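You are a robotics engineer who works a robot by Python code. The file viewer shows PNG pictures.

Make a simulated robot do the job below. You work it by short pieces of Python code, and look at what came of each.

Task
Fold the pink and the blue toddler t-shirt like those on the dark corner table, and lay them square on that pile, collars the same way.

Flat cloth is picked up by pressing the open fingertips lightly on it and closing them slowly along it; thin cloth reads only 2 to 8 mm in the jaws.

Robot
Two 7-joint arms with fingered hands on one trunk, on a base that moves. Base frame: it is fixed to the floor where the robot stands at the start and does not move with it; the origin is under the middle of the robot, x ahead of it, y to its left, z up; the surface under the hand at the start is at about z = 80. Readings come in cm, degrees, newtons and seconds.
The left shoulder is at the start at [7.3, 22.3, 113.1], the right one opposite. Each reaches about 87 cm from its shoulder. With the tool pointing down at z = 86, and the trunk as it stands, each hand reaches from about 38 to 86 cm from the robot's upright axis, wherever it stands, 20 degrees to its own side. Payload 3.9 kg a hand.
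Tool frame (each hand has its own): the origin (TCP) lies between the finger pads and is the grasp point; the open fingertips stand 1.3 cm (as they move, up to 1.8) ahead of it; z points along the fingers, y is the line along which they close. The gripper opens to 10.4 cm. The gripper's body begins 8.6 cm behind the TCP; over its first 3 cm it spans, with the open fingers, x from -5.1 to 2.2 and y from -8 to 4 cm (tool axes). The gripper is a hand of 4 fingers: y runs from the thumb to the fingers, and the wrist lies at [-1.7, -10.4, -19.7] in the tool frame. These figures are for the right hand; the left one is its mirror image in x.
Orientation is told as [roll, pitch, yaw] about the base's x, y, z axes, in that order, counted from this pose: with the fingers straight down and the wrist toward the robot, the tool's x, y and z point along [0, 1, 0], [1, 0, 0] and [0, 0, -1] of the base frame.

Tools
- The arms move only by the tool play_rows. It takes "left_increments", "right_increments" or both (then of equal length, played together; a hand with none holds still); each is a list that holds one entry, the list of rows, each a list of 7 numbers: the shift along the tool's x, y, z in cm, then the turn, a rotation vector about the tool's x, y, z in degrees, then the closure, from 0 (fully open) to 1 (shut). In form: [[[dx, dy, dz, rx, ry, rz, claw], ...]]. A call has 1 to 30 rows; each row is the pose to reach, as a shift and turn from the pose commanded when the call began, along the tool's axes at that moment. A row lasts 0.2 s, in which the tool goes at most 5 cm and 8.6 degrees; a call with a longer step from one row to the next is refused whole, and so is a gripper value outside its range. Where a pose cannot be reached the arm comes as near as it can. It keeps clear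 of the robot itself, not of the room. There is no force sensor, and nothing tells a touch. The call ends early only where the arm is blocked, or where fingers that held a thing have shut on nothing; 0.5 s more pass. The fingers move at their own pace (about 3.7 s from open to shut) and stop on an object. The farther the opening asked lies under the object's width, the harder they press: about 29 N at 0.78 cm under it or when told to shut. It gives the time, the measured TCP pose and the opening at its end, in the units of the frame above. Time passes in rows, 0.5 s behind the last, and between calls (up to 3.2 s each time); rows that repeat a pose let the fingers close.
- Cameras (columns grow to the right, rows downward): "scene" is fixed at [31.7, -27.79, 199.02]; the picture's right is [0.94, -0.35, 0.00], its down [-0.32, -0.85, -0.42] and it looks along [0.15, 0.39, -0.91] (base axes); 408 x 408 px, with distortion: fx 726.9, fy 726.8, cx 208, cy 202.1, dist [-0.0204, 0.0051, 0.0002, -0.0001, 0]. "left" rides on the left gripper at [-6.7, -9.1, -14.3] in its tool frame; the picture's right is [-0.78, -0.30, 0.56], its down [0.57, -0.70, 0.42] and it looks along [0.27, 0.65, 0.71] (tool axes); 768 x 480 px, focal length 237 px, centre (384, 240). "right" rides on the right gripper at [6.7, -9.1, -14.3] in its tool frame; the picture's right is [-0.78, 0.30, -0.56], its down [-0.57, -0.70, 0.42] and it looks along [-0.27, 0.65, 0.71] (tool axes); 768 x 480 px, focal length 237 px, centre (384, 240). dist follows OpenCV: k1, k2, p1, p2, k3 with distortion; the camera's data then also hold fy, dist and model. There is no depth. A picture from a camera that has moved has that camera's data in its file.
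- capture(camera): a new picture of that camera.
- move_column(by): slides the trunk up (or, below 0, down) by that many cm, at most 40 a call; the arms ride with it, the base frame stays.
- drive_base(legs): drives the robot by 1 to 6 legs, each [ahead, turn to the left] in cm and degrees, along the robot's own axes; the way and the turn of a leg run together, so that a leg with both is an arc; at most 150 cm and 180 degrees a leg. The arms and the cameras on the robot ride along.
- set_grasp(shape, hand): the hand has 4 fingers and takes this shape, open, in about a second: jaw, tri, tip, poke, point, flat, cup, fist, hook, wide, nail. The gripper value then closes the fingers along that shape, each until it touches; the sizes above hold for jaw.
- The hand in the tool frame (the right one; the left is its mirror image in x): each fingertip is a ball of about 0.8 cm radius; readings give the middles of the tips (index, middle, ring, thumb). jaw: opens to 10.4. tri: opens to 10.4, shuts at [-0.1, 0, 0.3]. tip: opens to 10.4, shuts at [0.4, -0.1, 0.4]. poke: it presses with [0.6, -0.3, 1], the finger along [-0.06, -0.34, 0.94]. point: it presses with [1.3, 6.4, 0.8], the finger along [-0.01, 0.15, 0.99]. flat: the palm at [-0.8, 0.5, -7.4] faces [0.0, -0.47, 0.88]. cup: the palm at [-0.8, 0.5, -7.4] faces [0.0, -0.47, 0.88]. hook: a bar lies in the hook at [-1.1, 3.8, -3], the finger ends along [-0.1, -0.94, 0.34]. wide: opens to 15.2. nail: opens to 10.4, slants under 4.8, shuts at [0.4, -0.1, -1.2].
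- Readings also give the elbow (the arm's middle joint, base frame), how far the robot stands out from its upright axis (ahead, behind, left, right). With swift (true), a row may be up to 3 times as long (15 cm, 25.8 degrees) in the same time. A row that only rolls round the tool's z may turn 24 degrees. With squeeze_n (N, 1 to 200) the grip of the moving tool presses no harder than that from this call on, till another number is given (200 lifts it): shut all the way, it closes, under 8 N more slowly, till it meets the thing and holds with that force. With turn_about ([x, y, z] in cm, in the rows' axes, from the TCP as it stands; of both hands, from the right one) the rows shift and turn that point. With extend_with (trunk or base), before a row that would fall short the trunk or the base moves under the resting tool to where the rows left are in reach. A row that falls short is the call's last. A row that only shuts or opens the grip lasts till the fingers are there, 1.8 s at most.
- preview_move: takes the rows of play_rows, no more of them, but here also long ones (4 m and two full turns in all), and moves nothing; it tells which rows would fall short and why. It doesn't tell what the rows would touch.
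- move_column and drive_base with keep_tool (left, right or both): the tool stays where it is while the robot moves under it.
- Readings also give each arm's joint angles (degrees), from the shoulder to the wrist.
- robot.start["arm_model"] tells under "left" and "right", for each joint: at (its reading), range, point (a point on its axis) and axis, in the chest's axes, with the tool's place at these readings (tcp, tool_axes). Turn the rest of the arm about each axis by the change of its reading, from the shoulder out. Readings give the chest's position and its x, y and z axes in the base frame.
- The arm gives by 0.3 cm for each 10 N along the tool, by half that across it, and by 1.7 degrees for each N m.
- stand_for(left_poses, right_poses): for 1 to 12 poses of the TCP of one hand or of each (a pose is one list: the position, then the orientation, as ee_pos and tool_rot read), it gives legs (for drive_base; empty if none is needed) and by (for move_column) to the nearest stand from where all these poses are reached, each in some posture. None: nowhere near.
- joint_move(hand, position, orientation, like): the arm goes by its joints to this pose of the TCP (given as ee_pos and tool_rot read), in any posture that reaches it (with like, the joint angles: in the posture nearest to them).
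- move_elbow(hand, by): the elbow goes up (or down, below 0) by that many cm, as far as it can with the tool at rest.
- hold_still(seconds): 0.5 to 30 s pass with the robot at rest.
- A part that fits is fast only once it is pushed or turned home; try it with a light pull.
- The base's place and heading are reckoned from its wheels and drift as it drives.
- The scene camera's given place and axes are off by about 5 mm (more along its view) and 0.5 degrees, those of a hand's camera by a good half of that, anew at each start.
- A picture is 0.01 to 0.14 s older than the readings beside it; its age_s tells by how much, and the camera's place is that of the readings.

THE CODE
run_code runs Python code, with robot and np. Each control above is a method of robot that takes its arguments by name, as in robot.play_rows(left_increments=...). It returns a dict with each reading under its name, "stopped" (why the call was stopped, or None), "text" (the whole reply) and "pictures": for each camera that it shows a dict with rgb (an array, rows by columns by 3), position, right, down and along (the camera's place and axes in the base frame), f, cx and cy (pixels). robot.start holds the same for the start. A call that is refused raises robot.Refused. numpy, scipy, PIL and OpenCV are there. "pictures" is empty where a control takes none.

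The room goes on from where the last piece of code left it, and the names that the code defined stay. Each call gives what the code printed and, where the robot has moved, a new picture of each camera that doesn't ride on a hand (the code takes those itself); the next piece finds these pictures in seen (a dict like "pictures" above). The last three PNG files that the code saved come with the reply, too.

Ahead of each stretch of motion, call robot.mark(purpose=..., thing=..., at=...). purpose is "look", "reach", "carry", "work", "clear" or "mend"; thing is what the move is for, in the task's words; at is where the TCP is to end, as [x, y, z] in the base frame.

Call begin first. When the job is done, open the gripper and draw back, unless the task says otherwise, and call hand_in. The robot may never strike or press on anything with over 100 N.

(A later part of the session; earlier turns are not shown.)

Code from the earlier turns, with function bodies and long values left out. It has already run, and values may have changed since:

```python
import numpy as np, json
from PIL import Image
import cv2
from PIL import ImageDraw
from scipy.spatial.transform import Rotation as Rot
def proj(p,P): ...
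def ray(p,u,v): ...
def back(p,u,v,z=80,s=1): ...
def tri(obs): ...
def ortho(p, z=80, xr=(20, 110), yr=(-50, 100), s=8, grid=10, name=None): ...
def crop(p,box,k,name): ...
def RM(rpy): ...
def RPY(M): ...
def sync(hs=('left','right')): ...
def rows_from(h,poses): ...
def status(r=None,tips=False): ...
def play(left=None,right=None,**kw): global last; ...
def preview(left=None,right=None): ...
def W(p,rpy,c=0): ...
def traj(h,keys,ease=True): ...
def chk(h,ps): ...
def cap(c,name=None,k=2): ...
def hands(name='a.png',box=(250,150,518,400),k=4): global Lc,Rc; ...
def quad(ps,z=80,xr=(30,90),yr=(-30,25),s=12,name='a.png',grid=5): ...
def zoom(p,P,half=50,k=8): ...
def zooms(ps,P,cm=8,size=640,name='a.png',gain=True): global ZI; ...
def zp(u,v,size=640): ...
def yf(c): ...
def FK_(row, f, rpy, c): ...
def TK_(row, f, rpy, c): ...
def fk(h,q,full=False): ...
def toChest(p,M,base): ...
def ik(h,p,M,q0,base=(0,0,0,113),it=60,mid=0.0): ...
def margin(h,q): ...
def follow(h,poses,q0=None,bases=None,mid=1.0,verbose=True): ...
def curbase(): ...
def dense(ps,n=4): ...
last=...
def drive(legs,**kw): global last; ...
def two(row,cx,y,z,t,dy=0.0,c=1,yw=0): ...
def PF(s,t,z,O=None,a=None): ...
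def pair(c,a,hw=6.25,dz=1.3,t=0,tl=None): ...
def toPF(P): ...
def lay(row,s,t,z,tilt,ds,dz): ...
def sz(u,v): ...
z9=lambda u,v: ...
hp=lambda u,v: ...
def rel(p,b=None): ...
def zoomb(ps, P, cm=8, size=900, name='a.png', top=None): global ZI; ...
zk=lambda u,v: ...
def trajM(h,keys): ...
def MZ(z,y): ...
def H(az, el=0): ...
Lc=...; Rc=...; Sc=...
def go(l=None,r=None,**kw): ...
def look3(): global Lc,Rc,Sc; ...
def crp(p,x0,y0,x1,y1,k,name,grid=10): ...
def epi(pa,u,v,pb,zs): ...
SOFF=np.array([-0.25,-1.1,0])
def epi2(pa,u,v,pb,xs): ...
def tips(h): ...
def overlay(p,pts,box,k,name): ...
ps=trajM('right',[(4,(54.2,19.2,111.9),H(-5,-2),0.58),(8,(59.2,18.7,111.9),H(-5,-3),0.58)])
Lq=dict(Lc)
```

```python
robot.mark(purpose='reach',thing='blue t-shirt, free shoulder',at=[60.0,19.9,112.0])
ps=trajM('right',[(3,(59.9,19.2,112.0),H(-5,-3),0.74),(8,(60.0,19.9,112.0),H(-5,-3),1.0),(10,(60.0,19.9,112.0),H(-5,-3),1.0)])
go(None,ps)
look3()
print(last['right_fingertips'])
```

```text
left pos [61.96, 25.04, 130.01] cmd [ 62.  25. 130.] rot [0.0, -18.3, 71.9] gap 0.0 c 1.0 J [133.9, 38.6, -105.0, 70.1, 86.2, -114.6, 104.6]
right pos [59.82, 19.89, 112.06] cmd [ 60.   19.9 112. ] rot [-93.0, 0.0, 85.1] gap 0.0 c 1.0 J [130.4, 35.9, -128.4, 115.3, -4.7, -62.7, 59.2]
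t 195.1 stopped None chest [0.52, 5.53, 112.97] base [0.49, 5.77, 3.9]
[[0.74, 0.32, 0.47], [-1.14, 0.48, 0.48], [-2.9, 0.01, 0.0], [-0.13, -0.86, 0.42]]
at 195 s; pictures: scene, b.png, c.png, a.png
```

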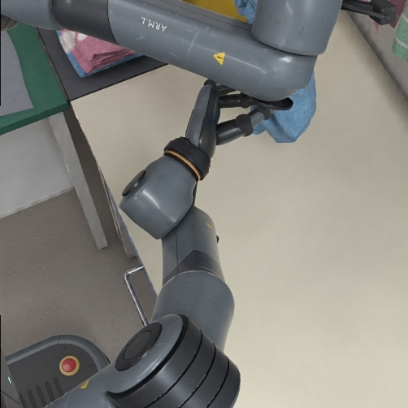

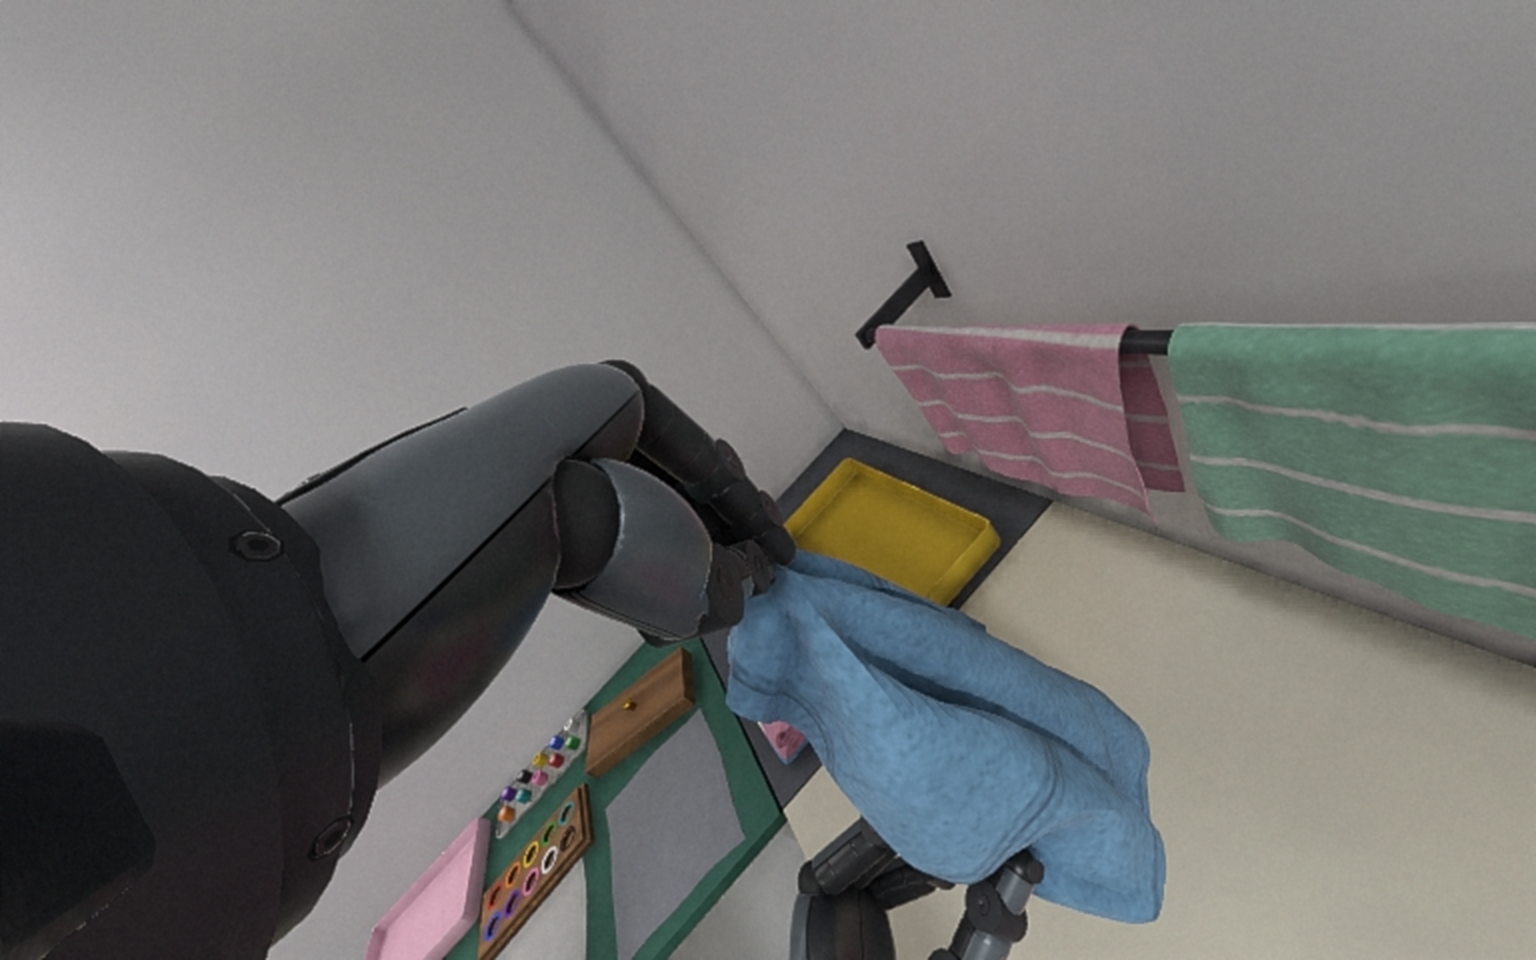

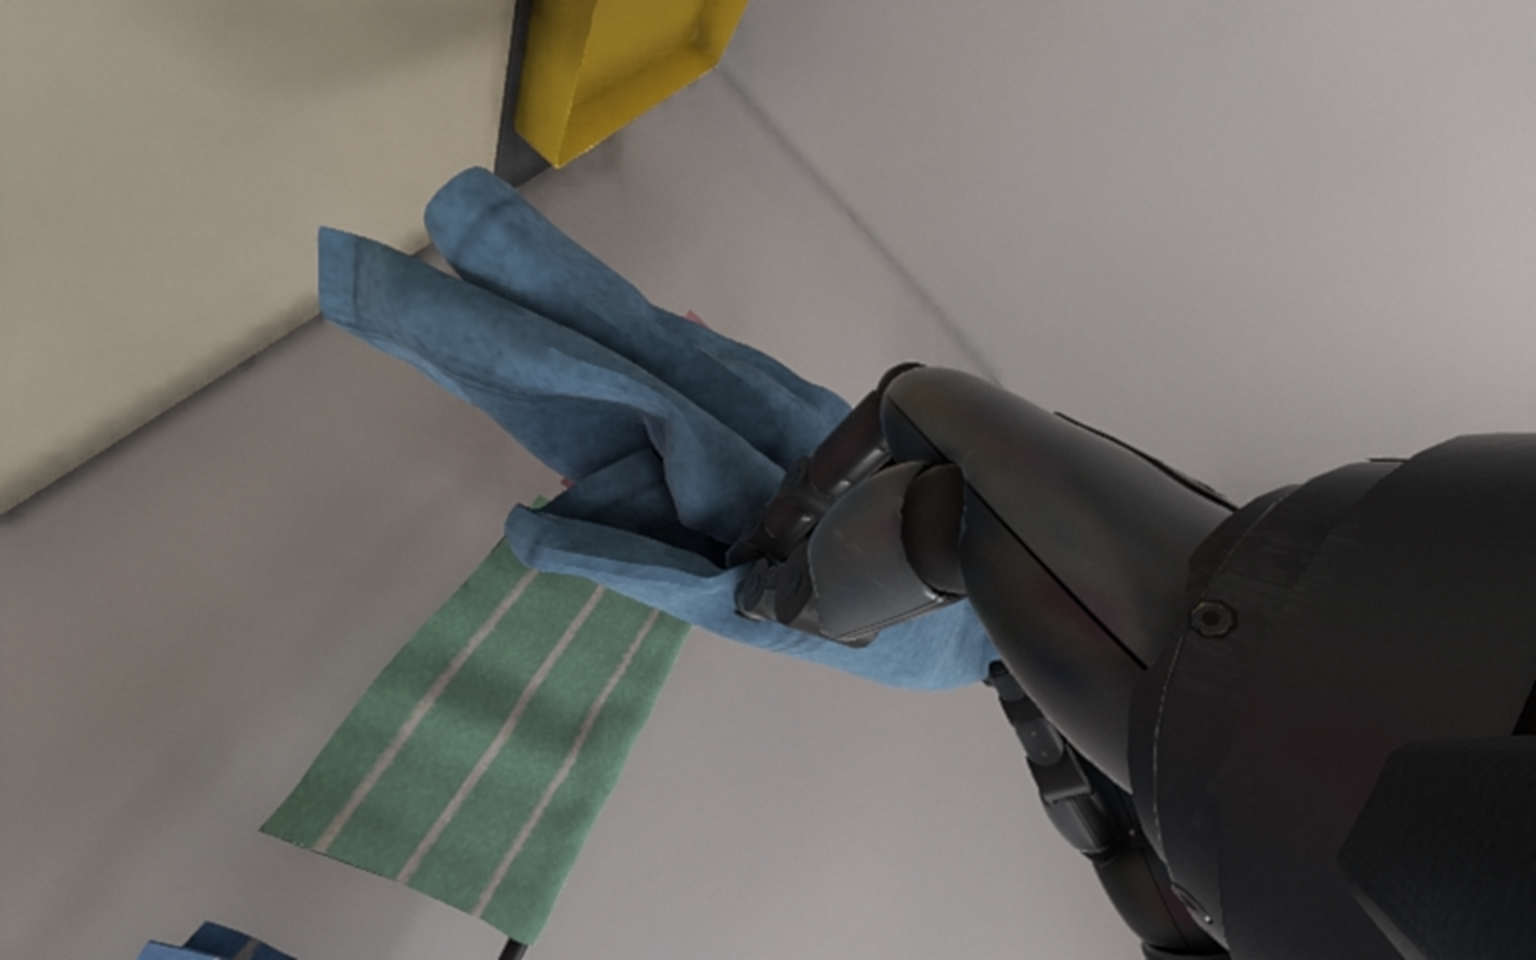

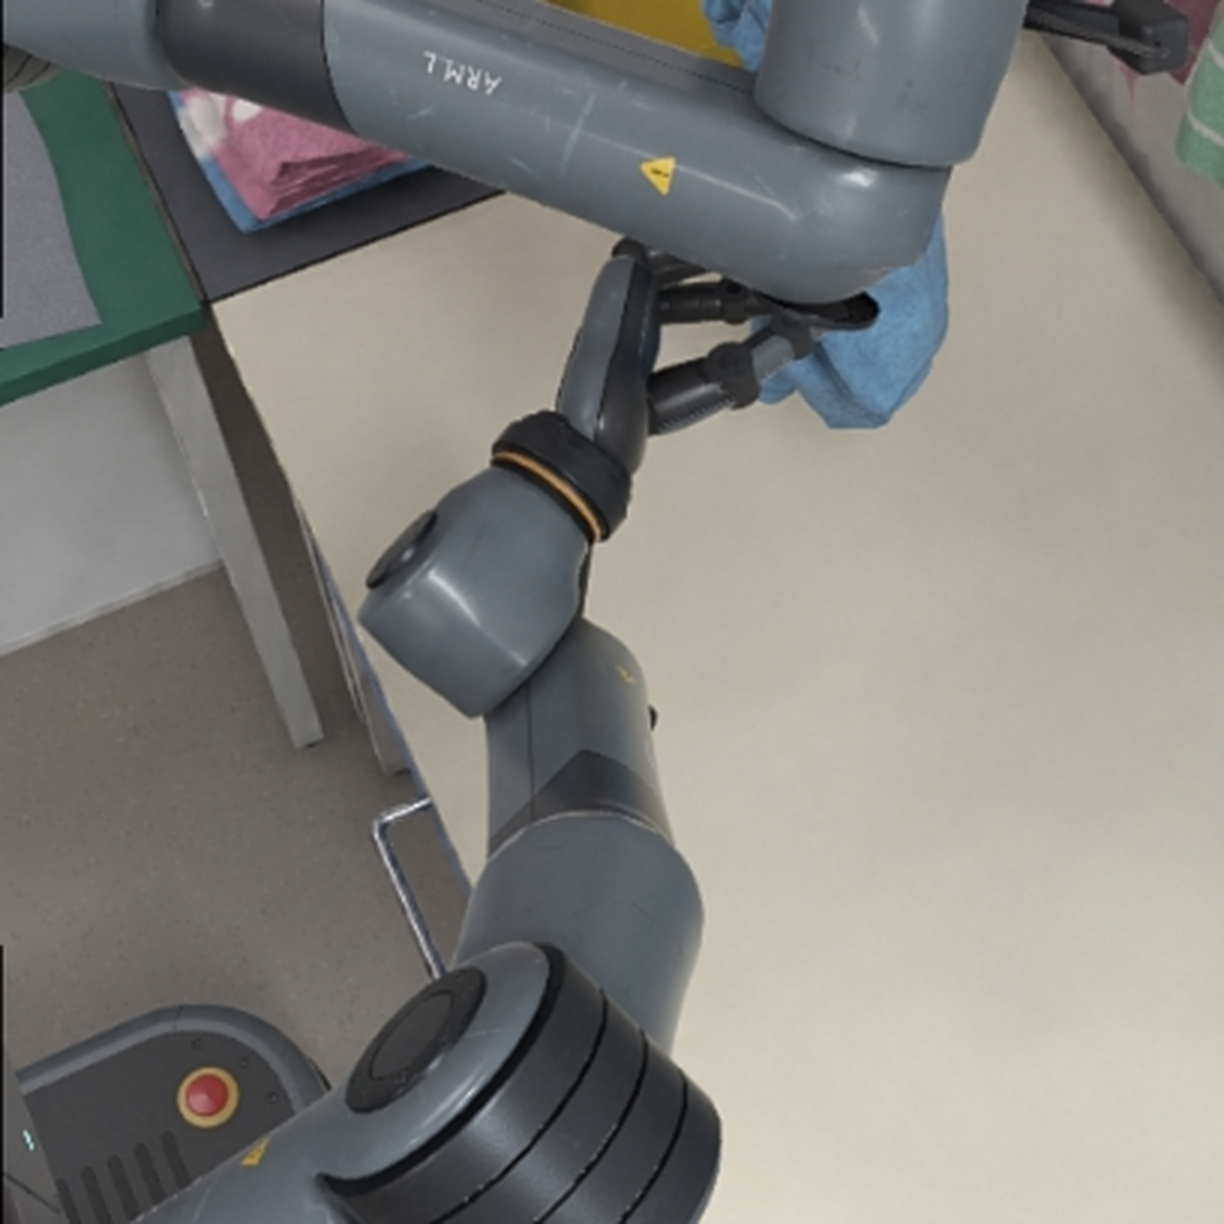

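```python
print(last['trunk travel left (down, up)'], [ (j_['range']) for j_ in robot.start['arm_model']['left']['joints']] if 'joints' in robot.start['arm_model']['left'] else robot.start['arm_model']['left'].keys())
def RW(yaw,lx=0,ly=0):
    # yaw about z, then lean: fingers toward +x by lx, toward -y by ly
    return Rot.from_euler('x',-ly,degrees=True).as_matrix()@Rot.from_euler('y',-lx,degrees=True).as_matrix()@RM([0,0,yaw])
print(np.round(RW(0,20,30)[:,2],2), np.round(RW(90,10,0),2), np.round(H(0,80),2))
Lp_=trajM('left',[(7,(66.5,15,127),RW(40,18,12),1),(16,(69,-3,122.5),RW(0,20,25),1)])
Rp_=trajM('right',[(7,(52.5,13,113.5),H(-2,35),1),(16,(48,-3.5,120.5),RW(90,15,0),1)])
print(chk('left',Lp_),chk('right',Rp_),[round(float(np.linalg.norm(a_[0]-b_[0])),1) for a_,b_ in zip(Lp_,Rp_)])
follow('left',Lp_[1::2]); follow('right',Rp_[1::2]); print(preview(Lp_,Rp_))
```

```text
[-58.3, 35.7] dict_keys(['at', 'range', 'point', 'axis', 'slides', 'tcp', 'tool_axes'])
[ 0.34 -0.47 -0.81] [[-0.98  0.    0.17]
 [ 0.    1.    0.  ]
 [-0.17  0.   -0.98]] [[-0.98 -0.    0.17]
 [ 0.    1.    0.  ]
 [-0.17  0.   -0.98]]
(np.float64(2.78), np.float64(7.77)) (np.float64(2.77), np.float64(7.24)) [18.7, 18.5, 18.3, 18.4, 18.7, 19.2, 19.6, 19.7, 19.7, 19.7, 19.9, 20.1, 20.4, 20.7, 21.0, 21.1]
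left [ 62.7  23.7 129.6] [ -3. -16.  68.] J [ 140.   38. -114.   72.   96. -104.  105.] err 0.0 0.0 elb z 139
left [ 64.3  20.6 128.6] [ -9. -11.  58.] J [ 137.   44. -106.   79.   92.  -96.  106.] err 0.0 0.0 elb z 138
left [ 66.   16.8 127.5] [-18.  -7.  47.] J [131.  49. -96.  85.  87. -87. 106.] err 0.0 0.0 elb z 136
left [ 66.9  13.1 126.5] [-22.  -7.  38.] J [125.  51. -90.  89.  82. -80. 105.] err 0.0 0.0 elb z 134
left [ 67.7   8.1 125.2] [-24. -11.  28.] J [120.  48. -86.  91.  75. -73. 103.] err 0.0 0.0 elb z 132
left [ 68.3   2.9 123.9] [-26. -14.  19.] J [116.  44. -83.  90.  68. -66. 100.] err 0.0 0.0 elb z 130
left [ 68.8  -1.3 122.9] [-26. -17.  12.] J [112.  40. -81.  88.  64. -61.  98.] err 0.0 0.0 elb z 129
left [ 69.   -3.  122.5] [-26. -18.   9.] J [110.  38. -79.  86.  61. -59.  96.] err 0.0 0.0 elb z 128
right [ 58.8  19.  112.2] [-87.   0.  85.] J [ 113.   46. -110.  119.   -3.  -60.   39.] err 0.0 0.0 elb z 128
right [ 56.1  17.  112.6] [-75.   0.  86.] J [109.  55. -99. 128.  12. -55.  30.] err 0.0 0.0 elb z 127
right [ 53.4  14.3 113.2] [-61.   0.  88.] J [109.  64. -92. 134.  34. -49.  22.] err 0.0 0.0 elb z 128
right [ 51.8  11.4 114. ] [-50.   0.  88.] J [111.  72. -87. 137.  58. -45.  12.] err 0.0 0.0 elb z 129
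right [ 50.4   7.  115.8] [-38.   0.  89.] J [113.  81. -80. 135.  89. -45.  -6.] err 0.0 0.0 elb z 129
right [ 49.2   2.1 117.9] [-27.   0.  89.] J [111.  87. -72. 129. 116. -55. -22.] err 0.0 0.0 elb z 129
right [ 48.3  -1.9 119.7] [-18.   0.  90.] J [105.  89. -62. 122. 128. -66. -29.] err 0.0 0.0 elb z 127
right [ 48.   -3.5 120.5] [-15.   0.  90.] J [ 99.  89. -55. 118. 131. -72. -29.] err 0.0 0.0 elb z 126
every row is in reach
left fingertips at the last pose, as now bent (base frame): [[69.7, -3.6, 122.8], [69.7, -2.0, 122.0], [69.1, -0.3, 121.3], [69.1, -2.7, 122.7]]
right fingertips at the last pose, as now bent (base frame): [[47.3, -3.2, 120.0], [49.1, -3.0, 120.4], [50.7, -3.5, 121.3], [48.2, -4.3, 120.2]]
at 195 s; pictures: scene
```

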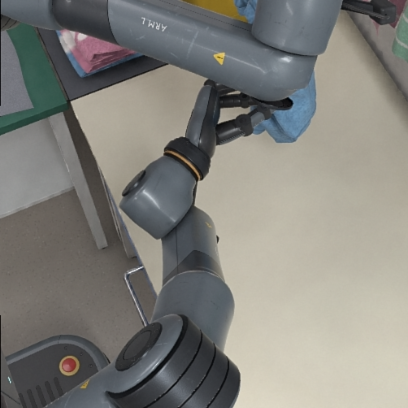

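```python
Lp_=trajM('left',[(7,(66.5,15,129.3),RW(40,20,12),1),(16,(69,-5,124.5),RW(0,22,25),1)])
Rp_=trajM('right',[(7,(52.5,12.5,116),H(-2,35),1),(16,(48,-5.5,122.5),RW(90,15,0),1)])
print([round(float(np.linalg.norm(a_[0]-b_[0])),1) for a_,b_ in zip(Lp_,Rp_)])
robot.mark(purpose='work',thing='blue t-shirt, spread it by its shoulders',at=[69,-5,124.5])
go(Lp_,Rp_)
look3()
```

```text
[18.7, 18.5, 18.3, 18.3, 18.7, 19.1, 19.5, 19.6, 19.6, 19.7, 19.8, 20.1, 20.4, 20.7, 21.0, 21.1]
left hand would fall short: row 14, 15, 16 (row 14: the arm would meet the other arm; short by 1.7 cm and 3.0 degrees; another posture of the arm reaches the last pose; with extend_with the robot looks for a place from which the rows are in reach)
left fingertips at the last pose, as now bent (base frame): [[69.7, -5.6, 124.8], [69.7, -4.0, 124.0], [69.1, -2.3, 123.3], [69.1, -4.7, 124.7]]
right fingertips at the last pose, as now bent (base frame): [[47.3, -5.2, 122.0], [49.1, -5.0, 122.4], [50.7, -5.5, 123.3], [48.2, -6.3, 122.2]]
at 195 s; pictures: scene, b.png, c.png, a.png
```

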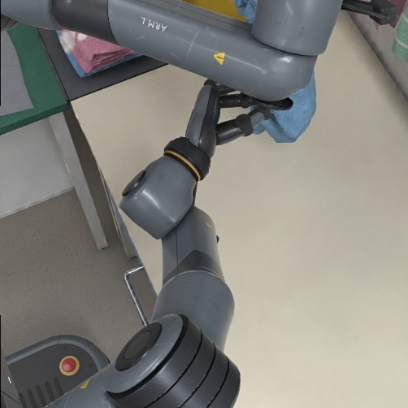

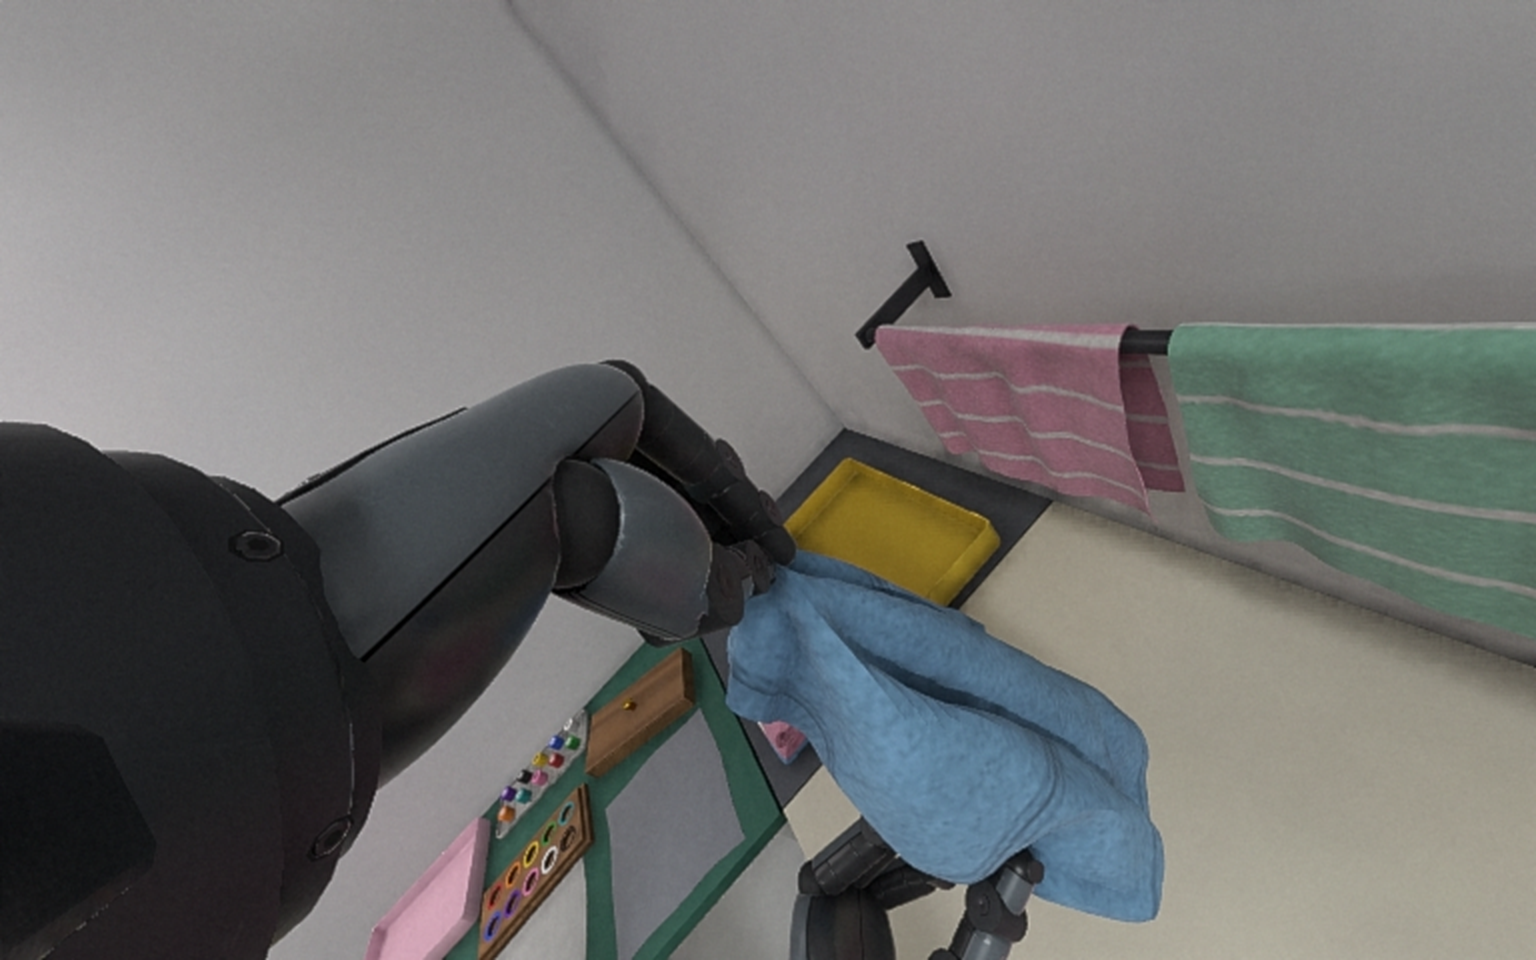

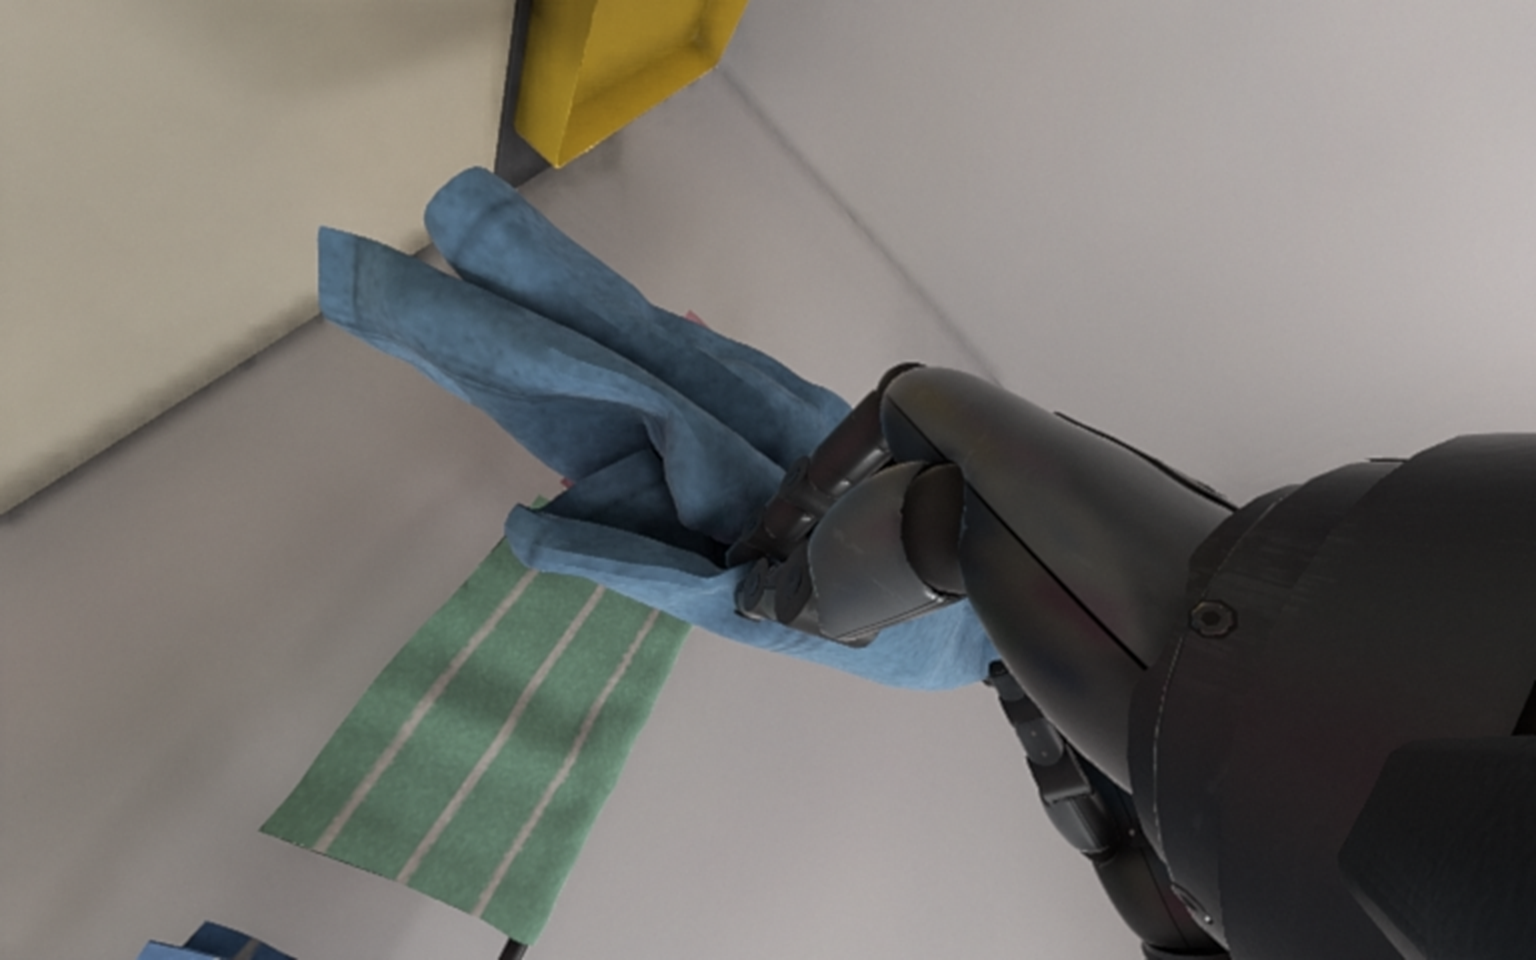

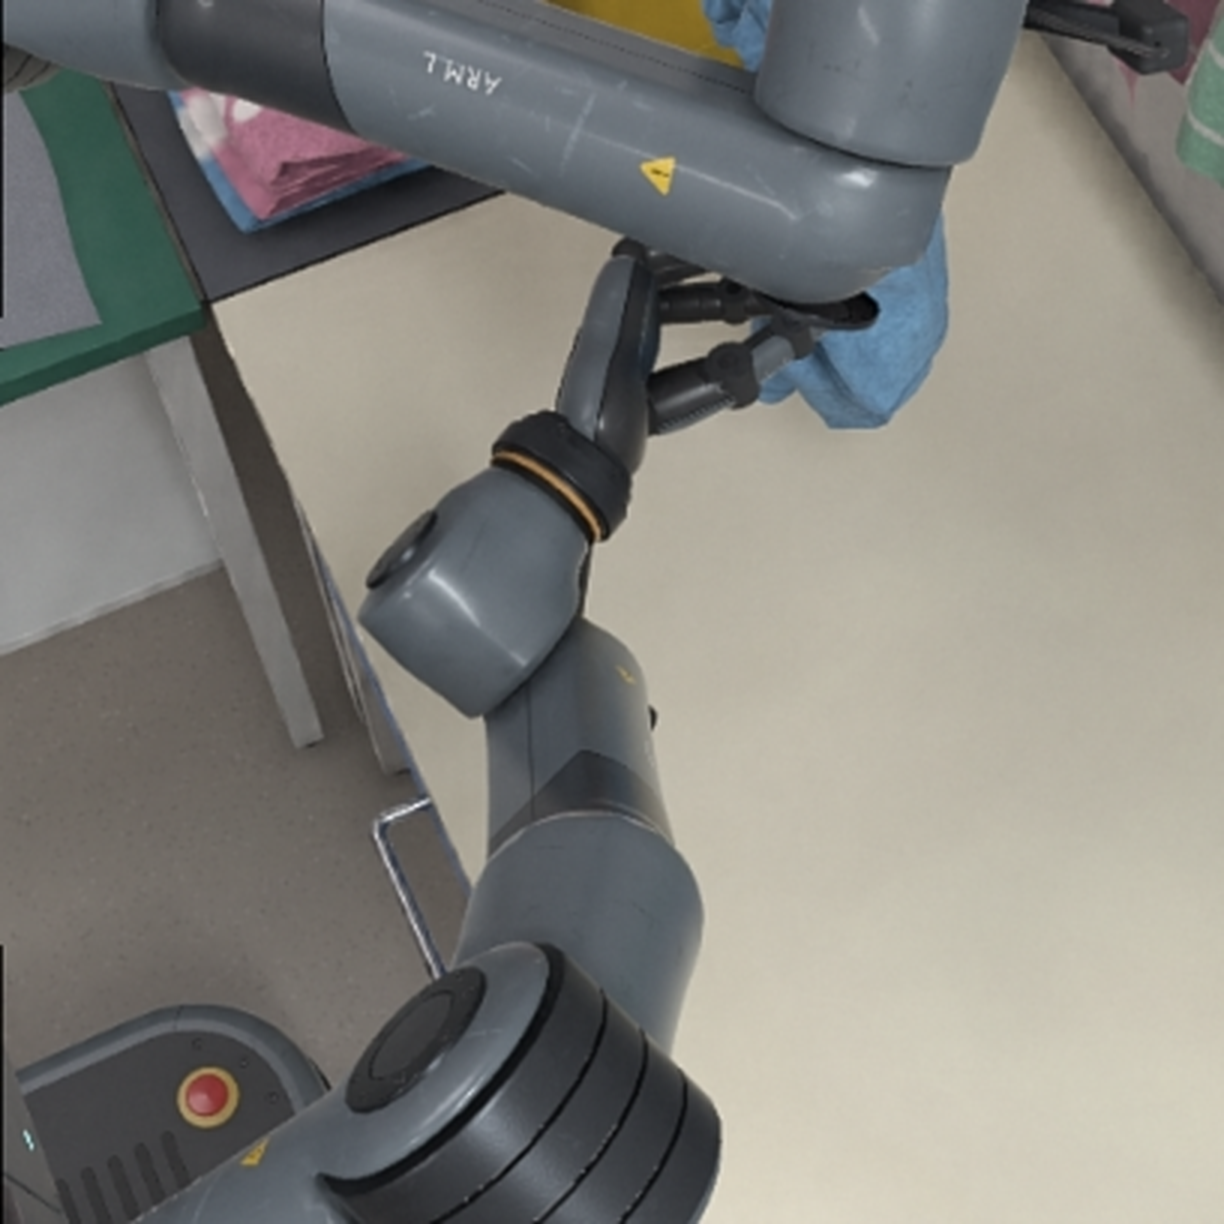

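```python
for (ly_,lyaw,llx,lly,rlx,rly) in [(-4,0,14,28,22,-5),(-4,-10,14,28,25,-5),(-3,0,12,30,25,-8)]:
    Lp_=trajM('left',[(8,(66.5,15,129.3),RW(38,18,14),1),(18,(69,ly_,124),RW(lyaw,llx,lly),1)])
    Rp_=trajM('right',[(8,(52.5,12.5,116),H(0,33),1),(18,(48,ly_-0.5,122),RW(90,rlx,rly),1)])
    print(chk('left',Lp_),chk('right',Rp_)); follow('left',Lp_[-1:]); print(preview(Lp_,Rp_)[:260])
```

```text
(np.float64(2.66), np.float64(7.16)) (np.float64(2.48), np.float64(6.01))
left [ 69.  -4. 124.] [-29. -12.   7.] J [118.  37. -85.  80.  77. -53.  91.] err 0.0 0.0 elb z 131
every row is in reach
left fingertips at the last pose, as now bent (base frame): [[69.7, -4.7, 124.3], [69.7, -3.1, 123.3], [69.1, -1.4, 122.6], [69.2, -3.7, 124.2]]
right fingertips at the last pose, as now bent (base frame): [[47.4, -4.2, 121.4], [49.1, -4.
(np.float64(2.66), np.float64(7.14)) (np.float64(2.48), np.float64(6.02))
left [ 69.  -4. 124.] [-26. -17.  -2.] J [116.  39. -84.  82.  77. -47.  82.] err 0.0 0.0 elb z 130
every row is in reach
left fingertips at the last pose, as now bent (base frame): [[69.5, -4.8, 124.3], [69.9, -3.2, 123.4], [69.6, -1.4, 122.7], [69.2, -3.7, 124.2]]
right fingertips at the last pose, as now bent (base frame): [[47.4, -4.2, 121.4], [49.1, -4.
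(np.float64(2.53), np.float64(7.15)) (np.float64(2.36), np.float64(6.01))
left [ 69.  -3. 124.] [-31. -10.   6.] J [116.  39. -84.  81.  80. -52.  89.] err 0.0 0.0 elb z 130
every row is in reach
left fingertips at the last pose, as now bent (base frame): [[69.7, -3.7, 124.3], [69.7, -2.2, 123.3], [69.1, -0.4, 122.5], [69.2, -2.7, 124.2]]
right fingertips at the last pose, as now bent (base frame): [[47.4, -3.1, 121.4], [49.1, -3.
at 195 s; pictures: scene
```

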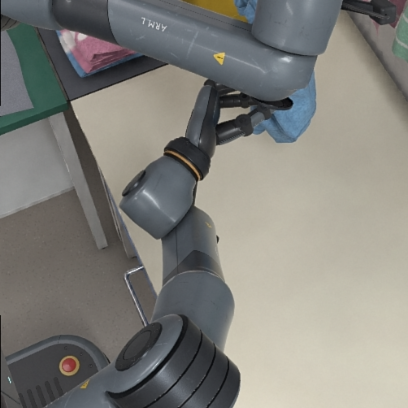

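```python
Lp_=trajM('left',[(8,(66.5,15,129.3),RW(38,18,14),1),(18,(69,-4,124),RW(-5,14,28),1)])
Rp_=trajM('right',[(8,(52.5,12.5,116),H(0,33),1),(18,(48,-4.5,122),RW(90,22,-5),1)])
robot.mark(purpose='work',thing='blue t-shirt, spread it by its shoulders',at=[69,-4,124])
go(Lp_,Rp_)
look3()
```

```text
left pos [68.95, -4.04, 124.03] cmd [ 69.  -4. 124.] rot [-27.6, -14.5, 2.5] gap 0.0 c 1.0 J [119.9, 38.6, -88.8, 81.7, 79.7, -47.9, 87.6]
right pos [47.88, -4.48, 122.1] cmd [ 48.   -4.5 122. ] rot [-22.1, -4.8, 90.1] gap 0.0 c 1.0 J [147.4, 96.4, -107.7, 121.8, 140.7, -57.3, -41.6]
t 199.4 stopped None chest [0.53, 5.51, 113.05] base [0.49, 5.77, 3.9]
at 201 s; pictures: scene, b.png, c.png, a.png
```

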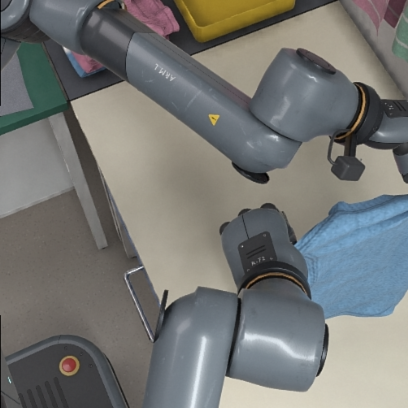

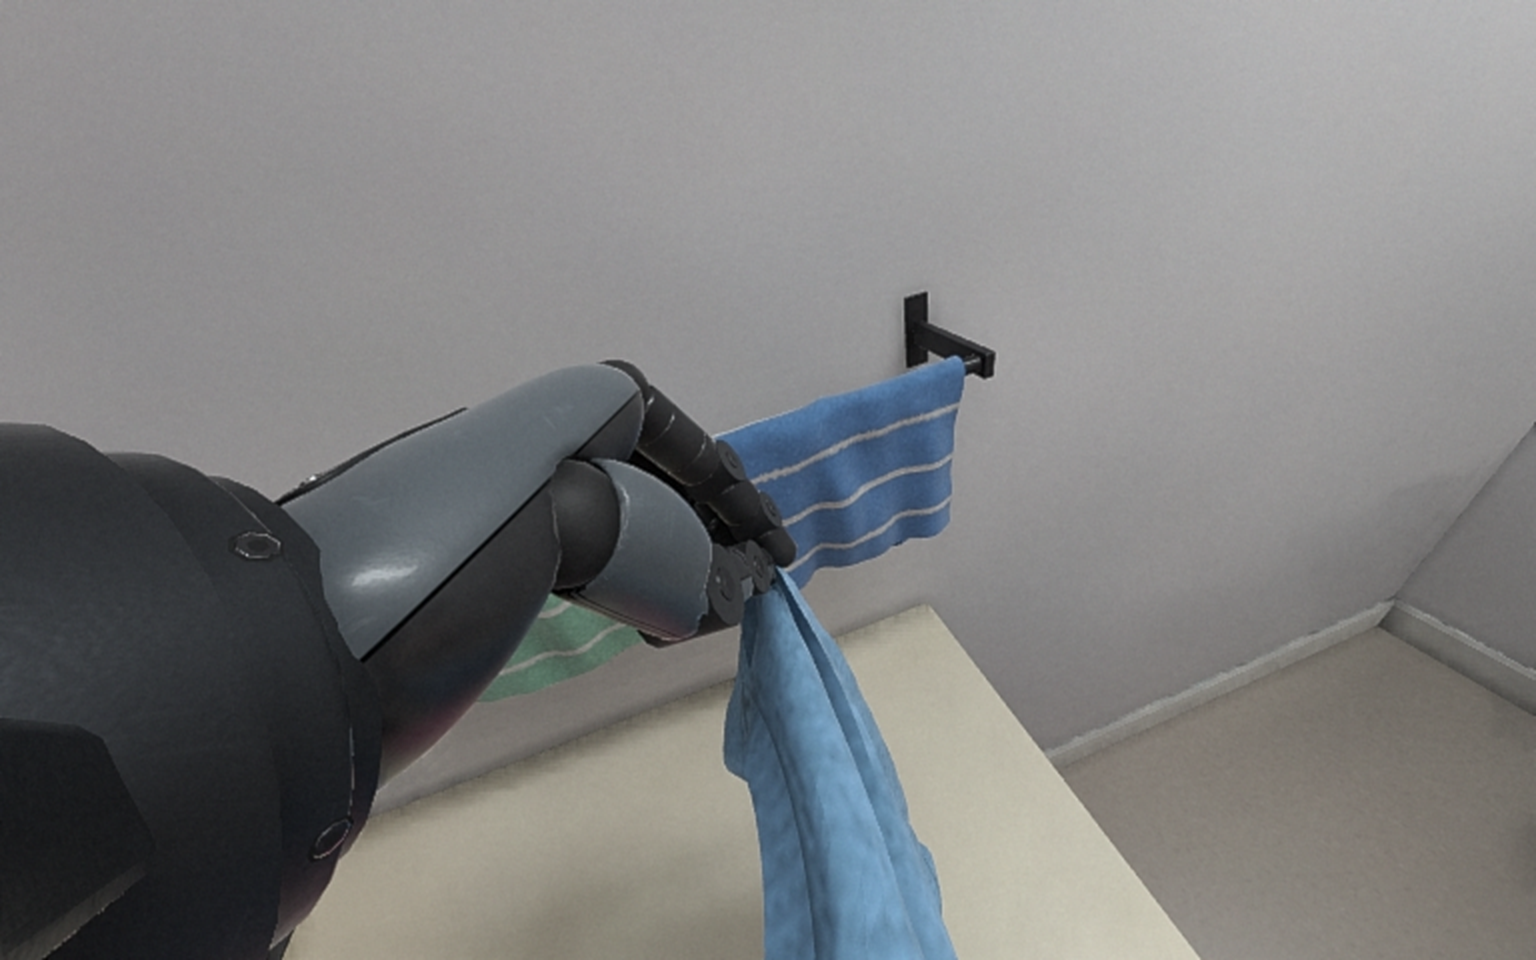

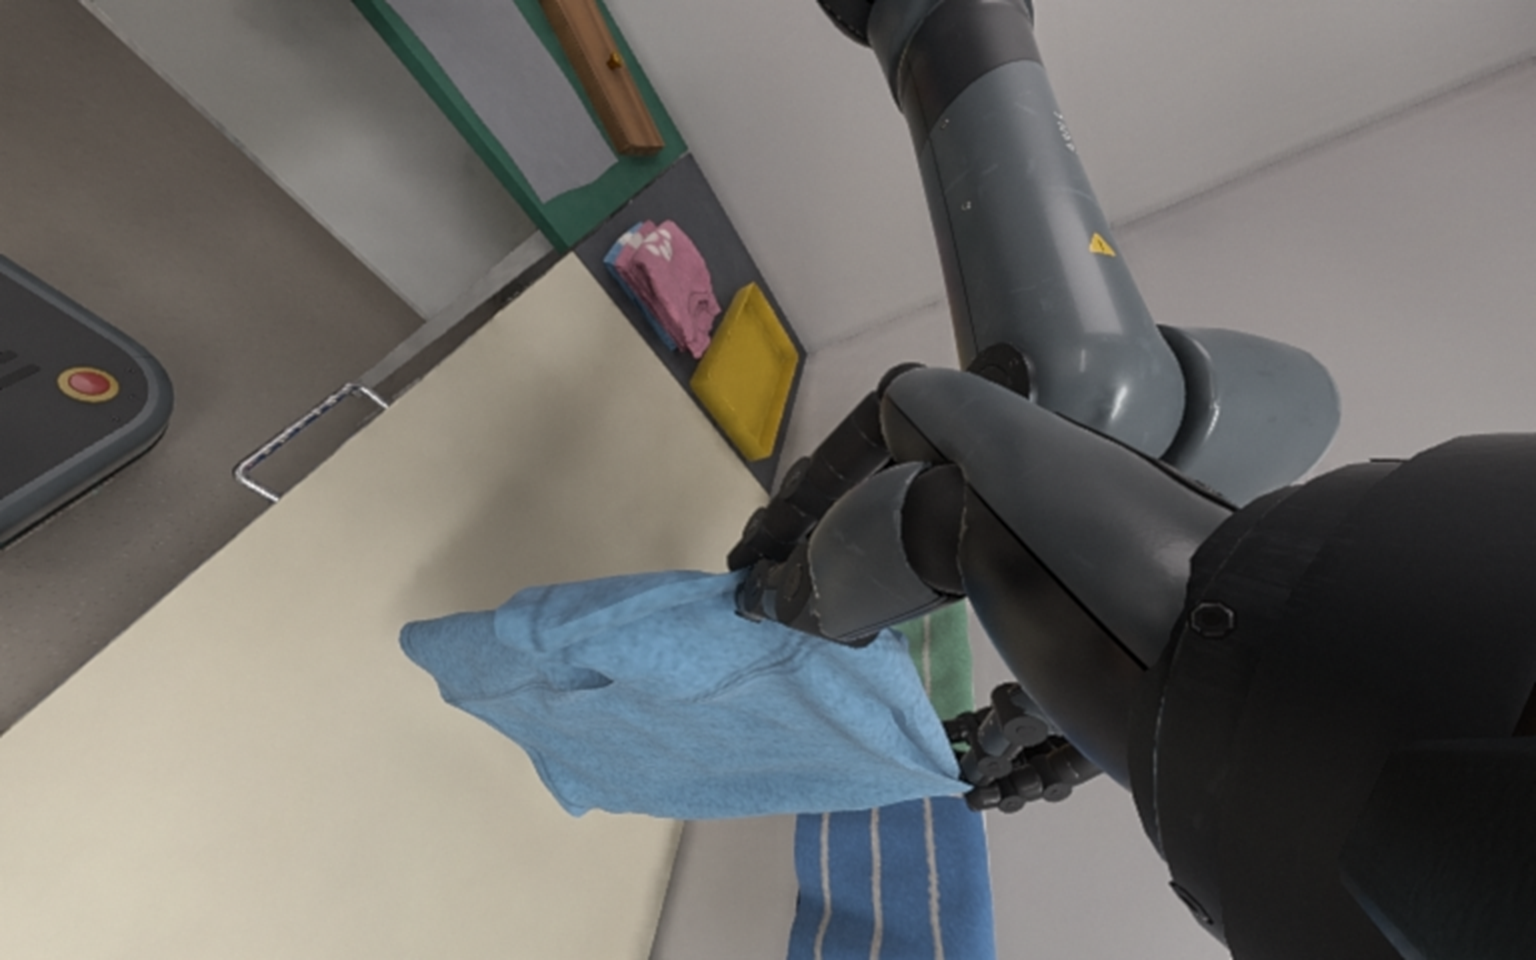

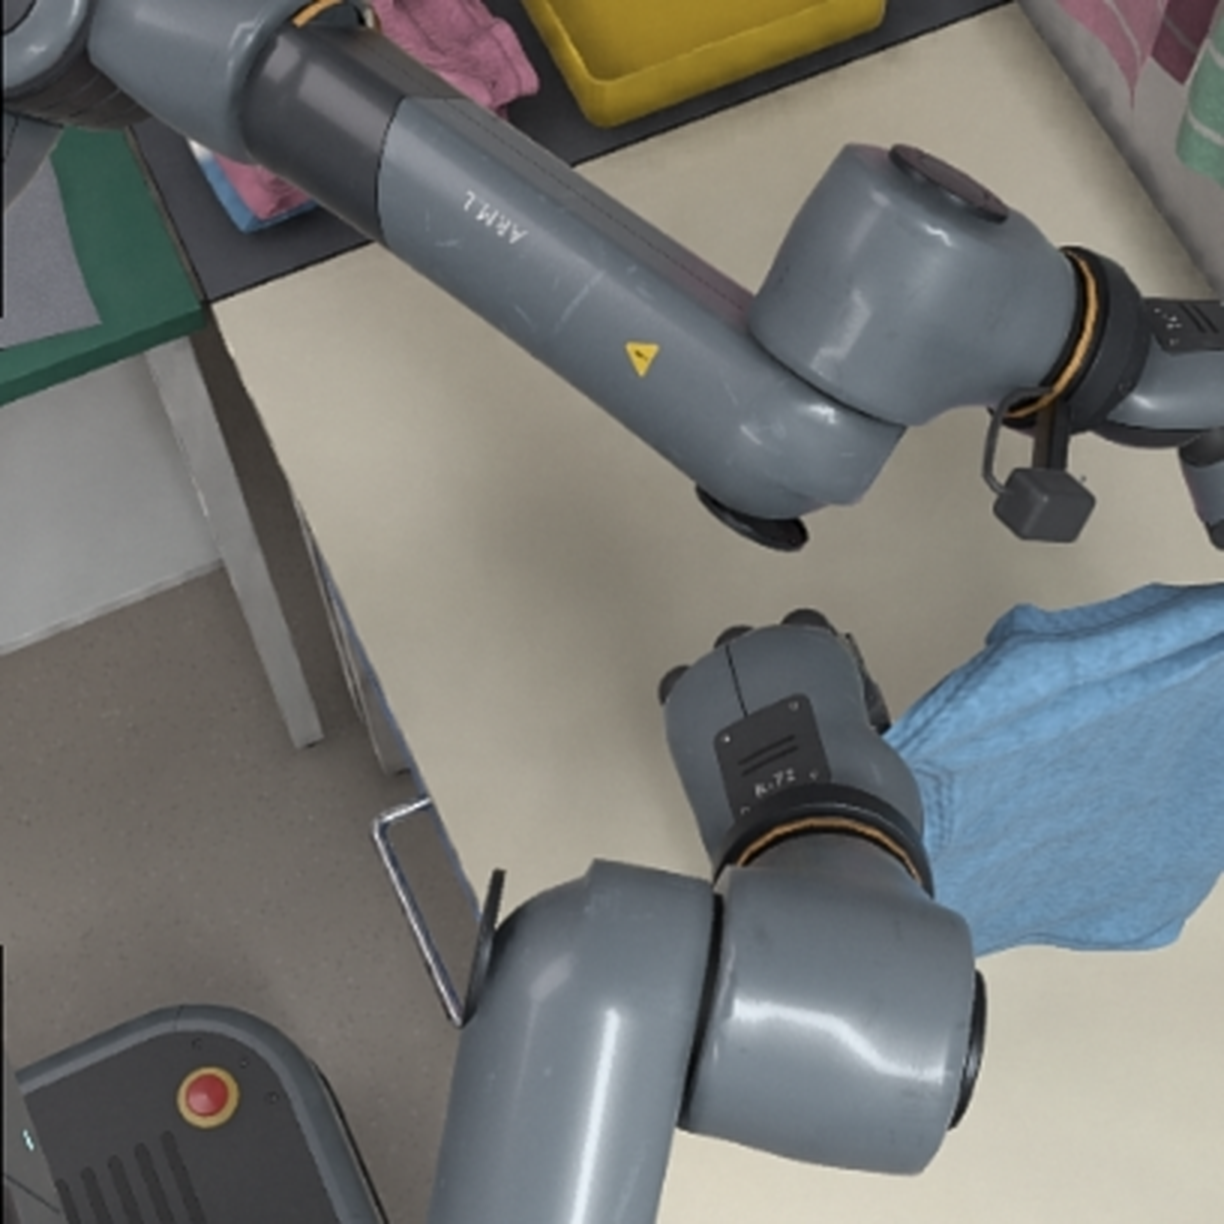

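```python
Ss=dict(Sc); Ss['position']=np.array(Sc['position'])+SOFF
def vplane(p,y,xr=(35,85),zr=(76,130),s=12):
    xs=np.arange(xr[0],xr[1],1/s); zs=np.arange(zr[1],zr[0],-1/s)
    X_,Z_=np.meshgrid(xs,zs); uv=proj(p,np.stack([X_,np.full_like(X_,y),Z_],-1)).astype(np.float32)
    a=Image.fromarray(cv2.remap(p['rgb'],uv[...,0],uv[...,1],cv2.INTER_CUBIC)); d=ImageDraw.Draw(a)
    for x in range(xr[0],xr[1],5): d.line([((x-xr[0])*s,0),((x-xr[0])*s,a.height)],fill=(255,255,0,80),width=1); d.text(((x-xr[0])*s+2,2),str(x),fill=(255,0,0))
    for z in range(zr[1],zr[0],-5): d.line([(0,(zr[1]-z)*s),(a.width,(zr[1]-z)*s)],fill=(255,255,0),width=1); d.text((2,(zr[1]-z)*s+2),str(z),fill=(255,0,0))
    return a
ims=[vplane(Rc,-4.3),vplane(Ss,-4.3)]
im=Image.new('RGB',(ims[0].width*2,ims[0].height)); [im.paste(a_,(i*a_.width,0)) for i,a_ in enumerate(ims)]; im.save('a.png')
crp(Rc,190,270,500,420,5,'b.png',20)
crp(Lc,330,260,520,480,5,'c.png',20)
```

```text
at 201 s; pictures: a.png, b.png, c.png
```

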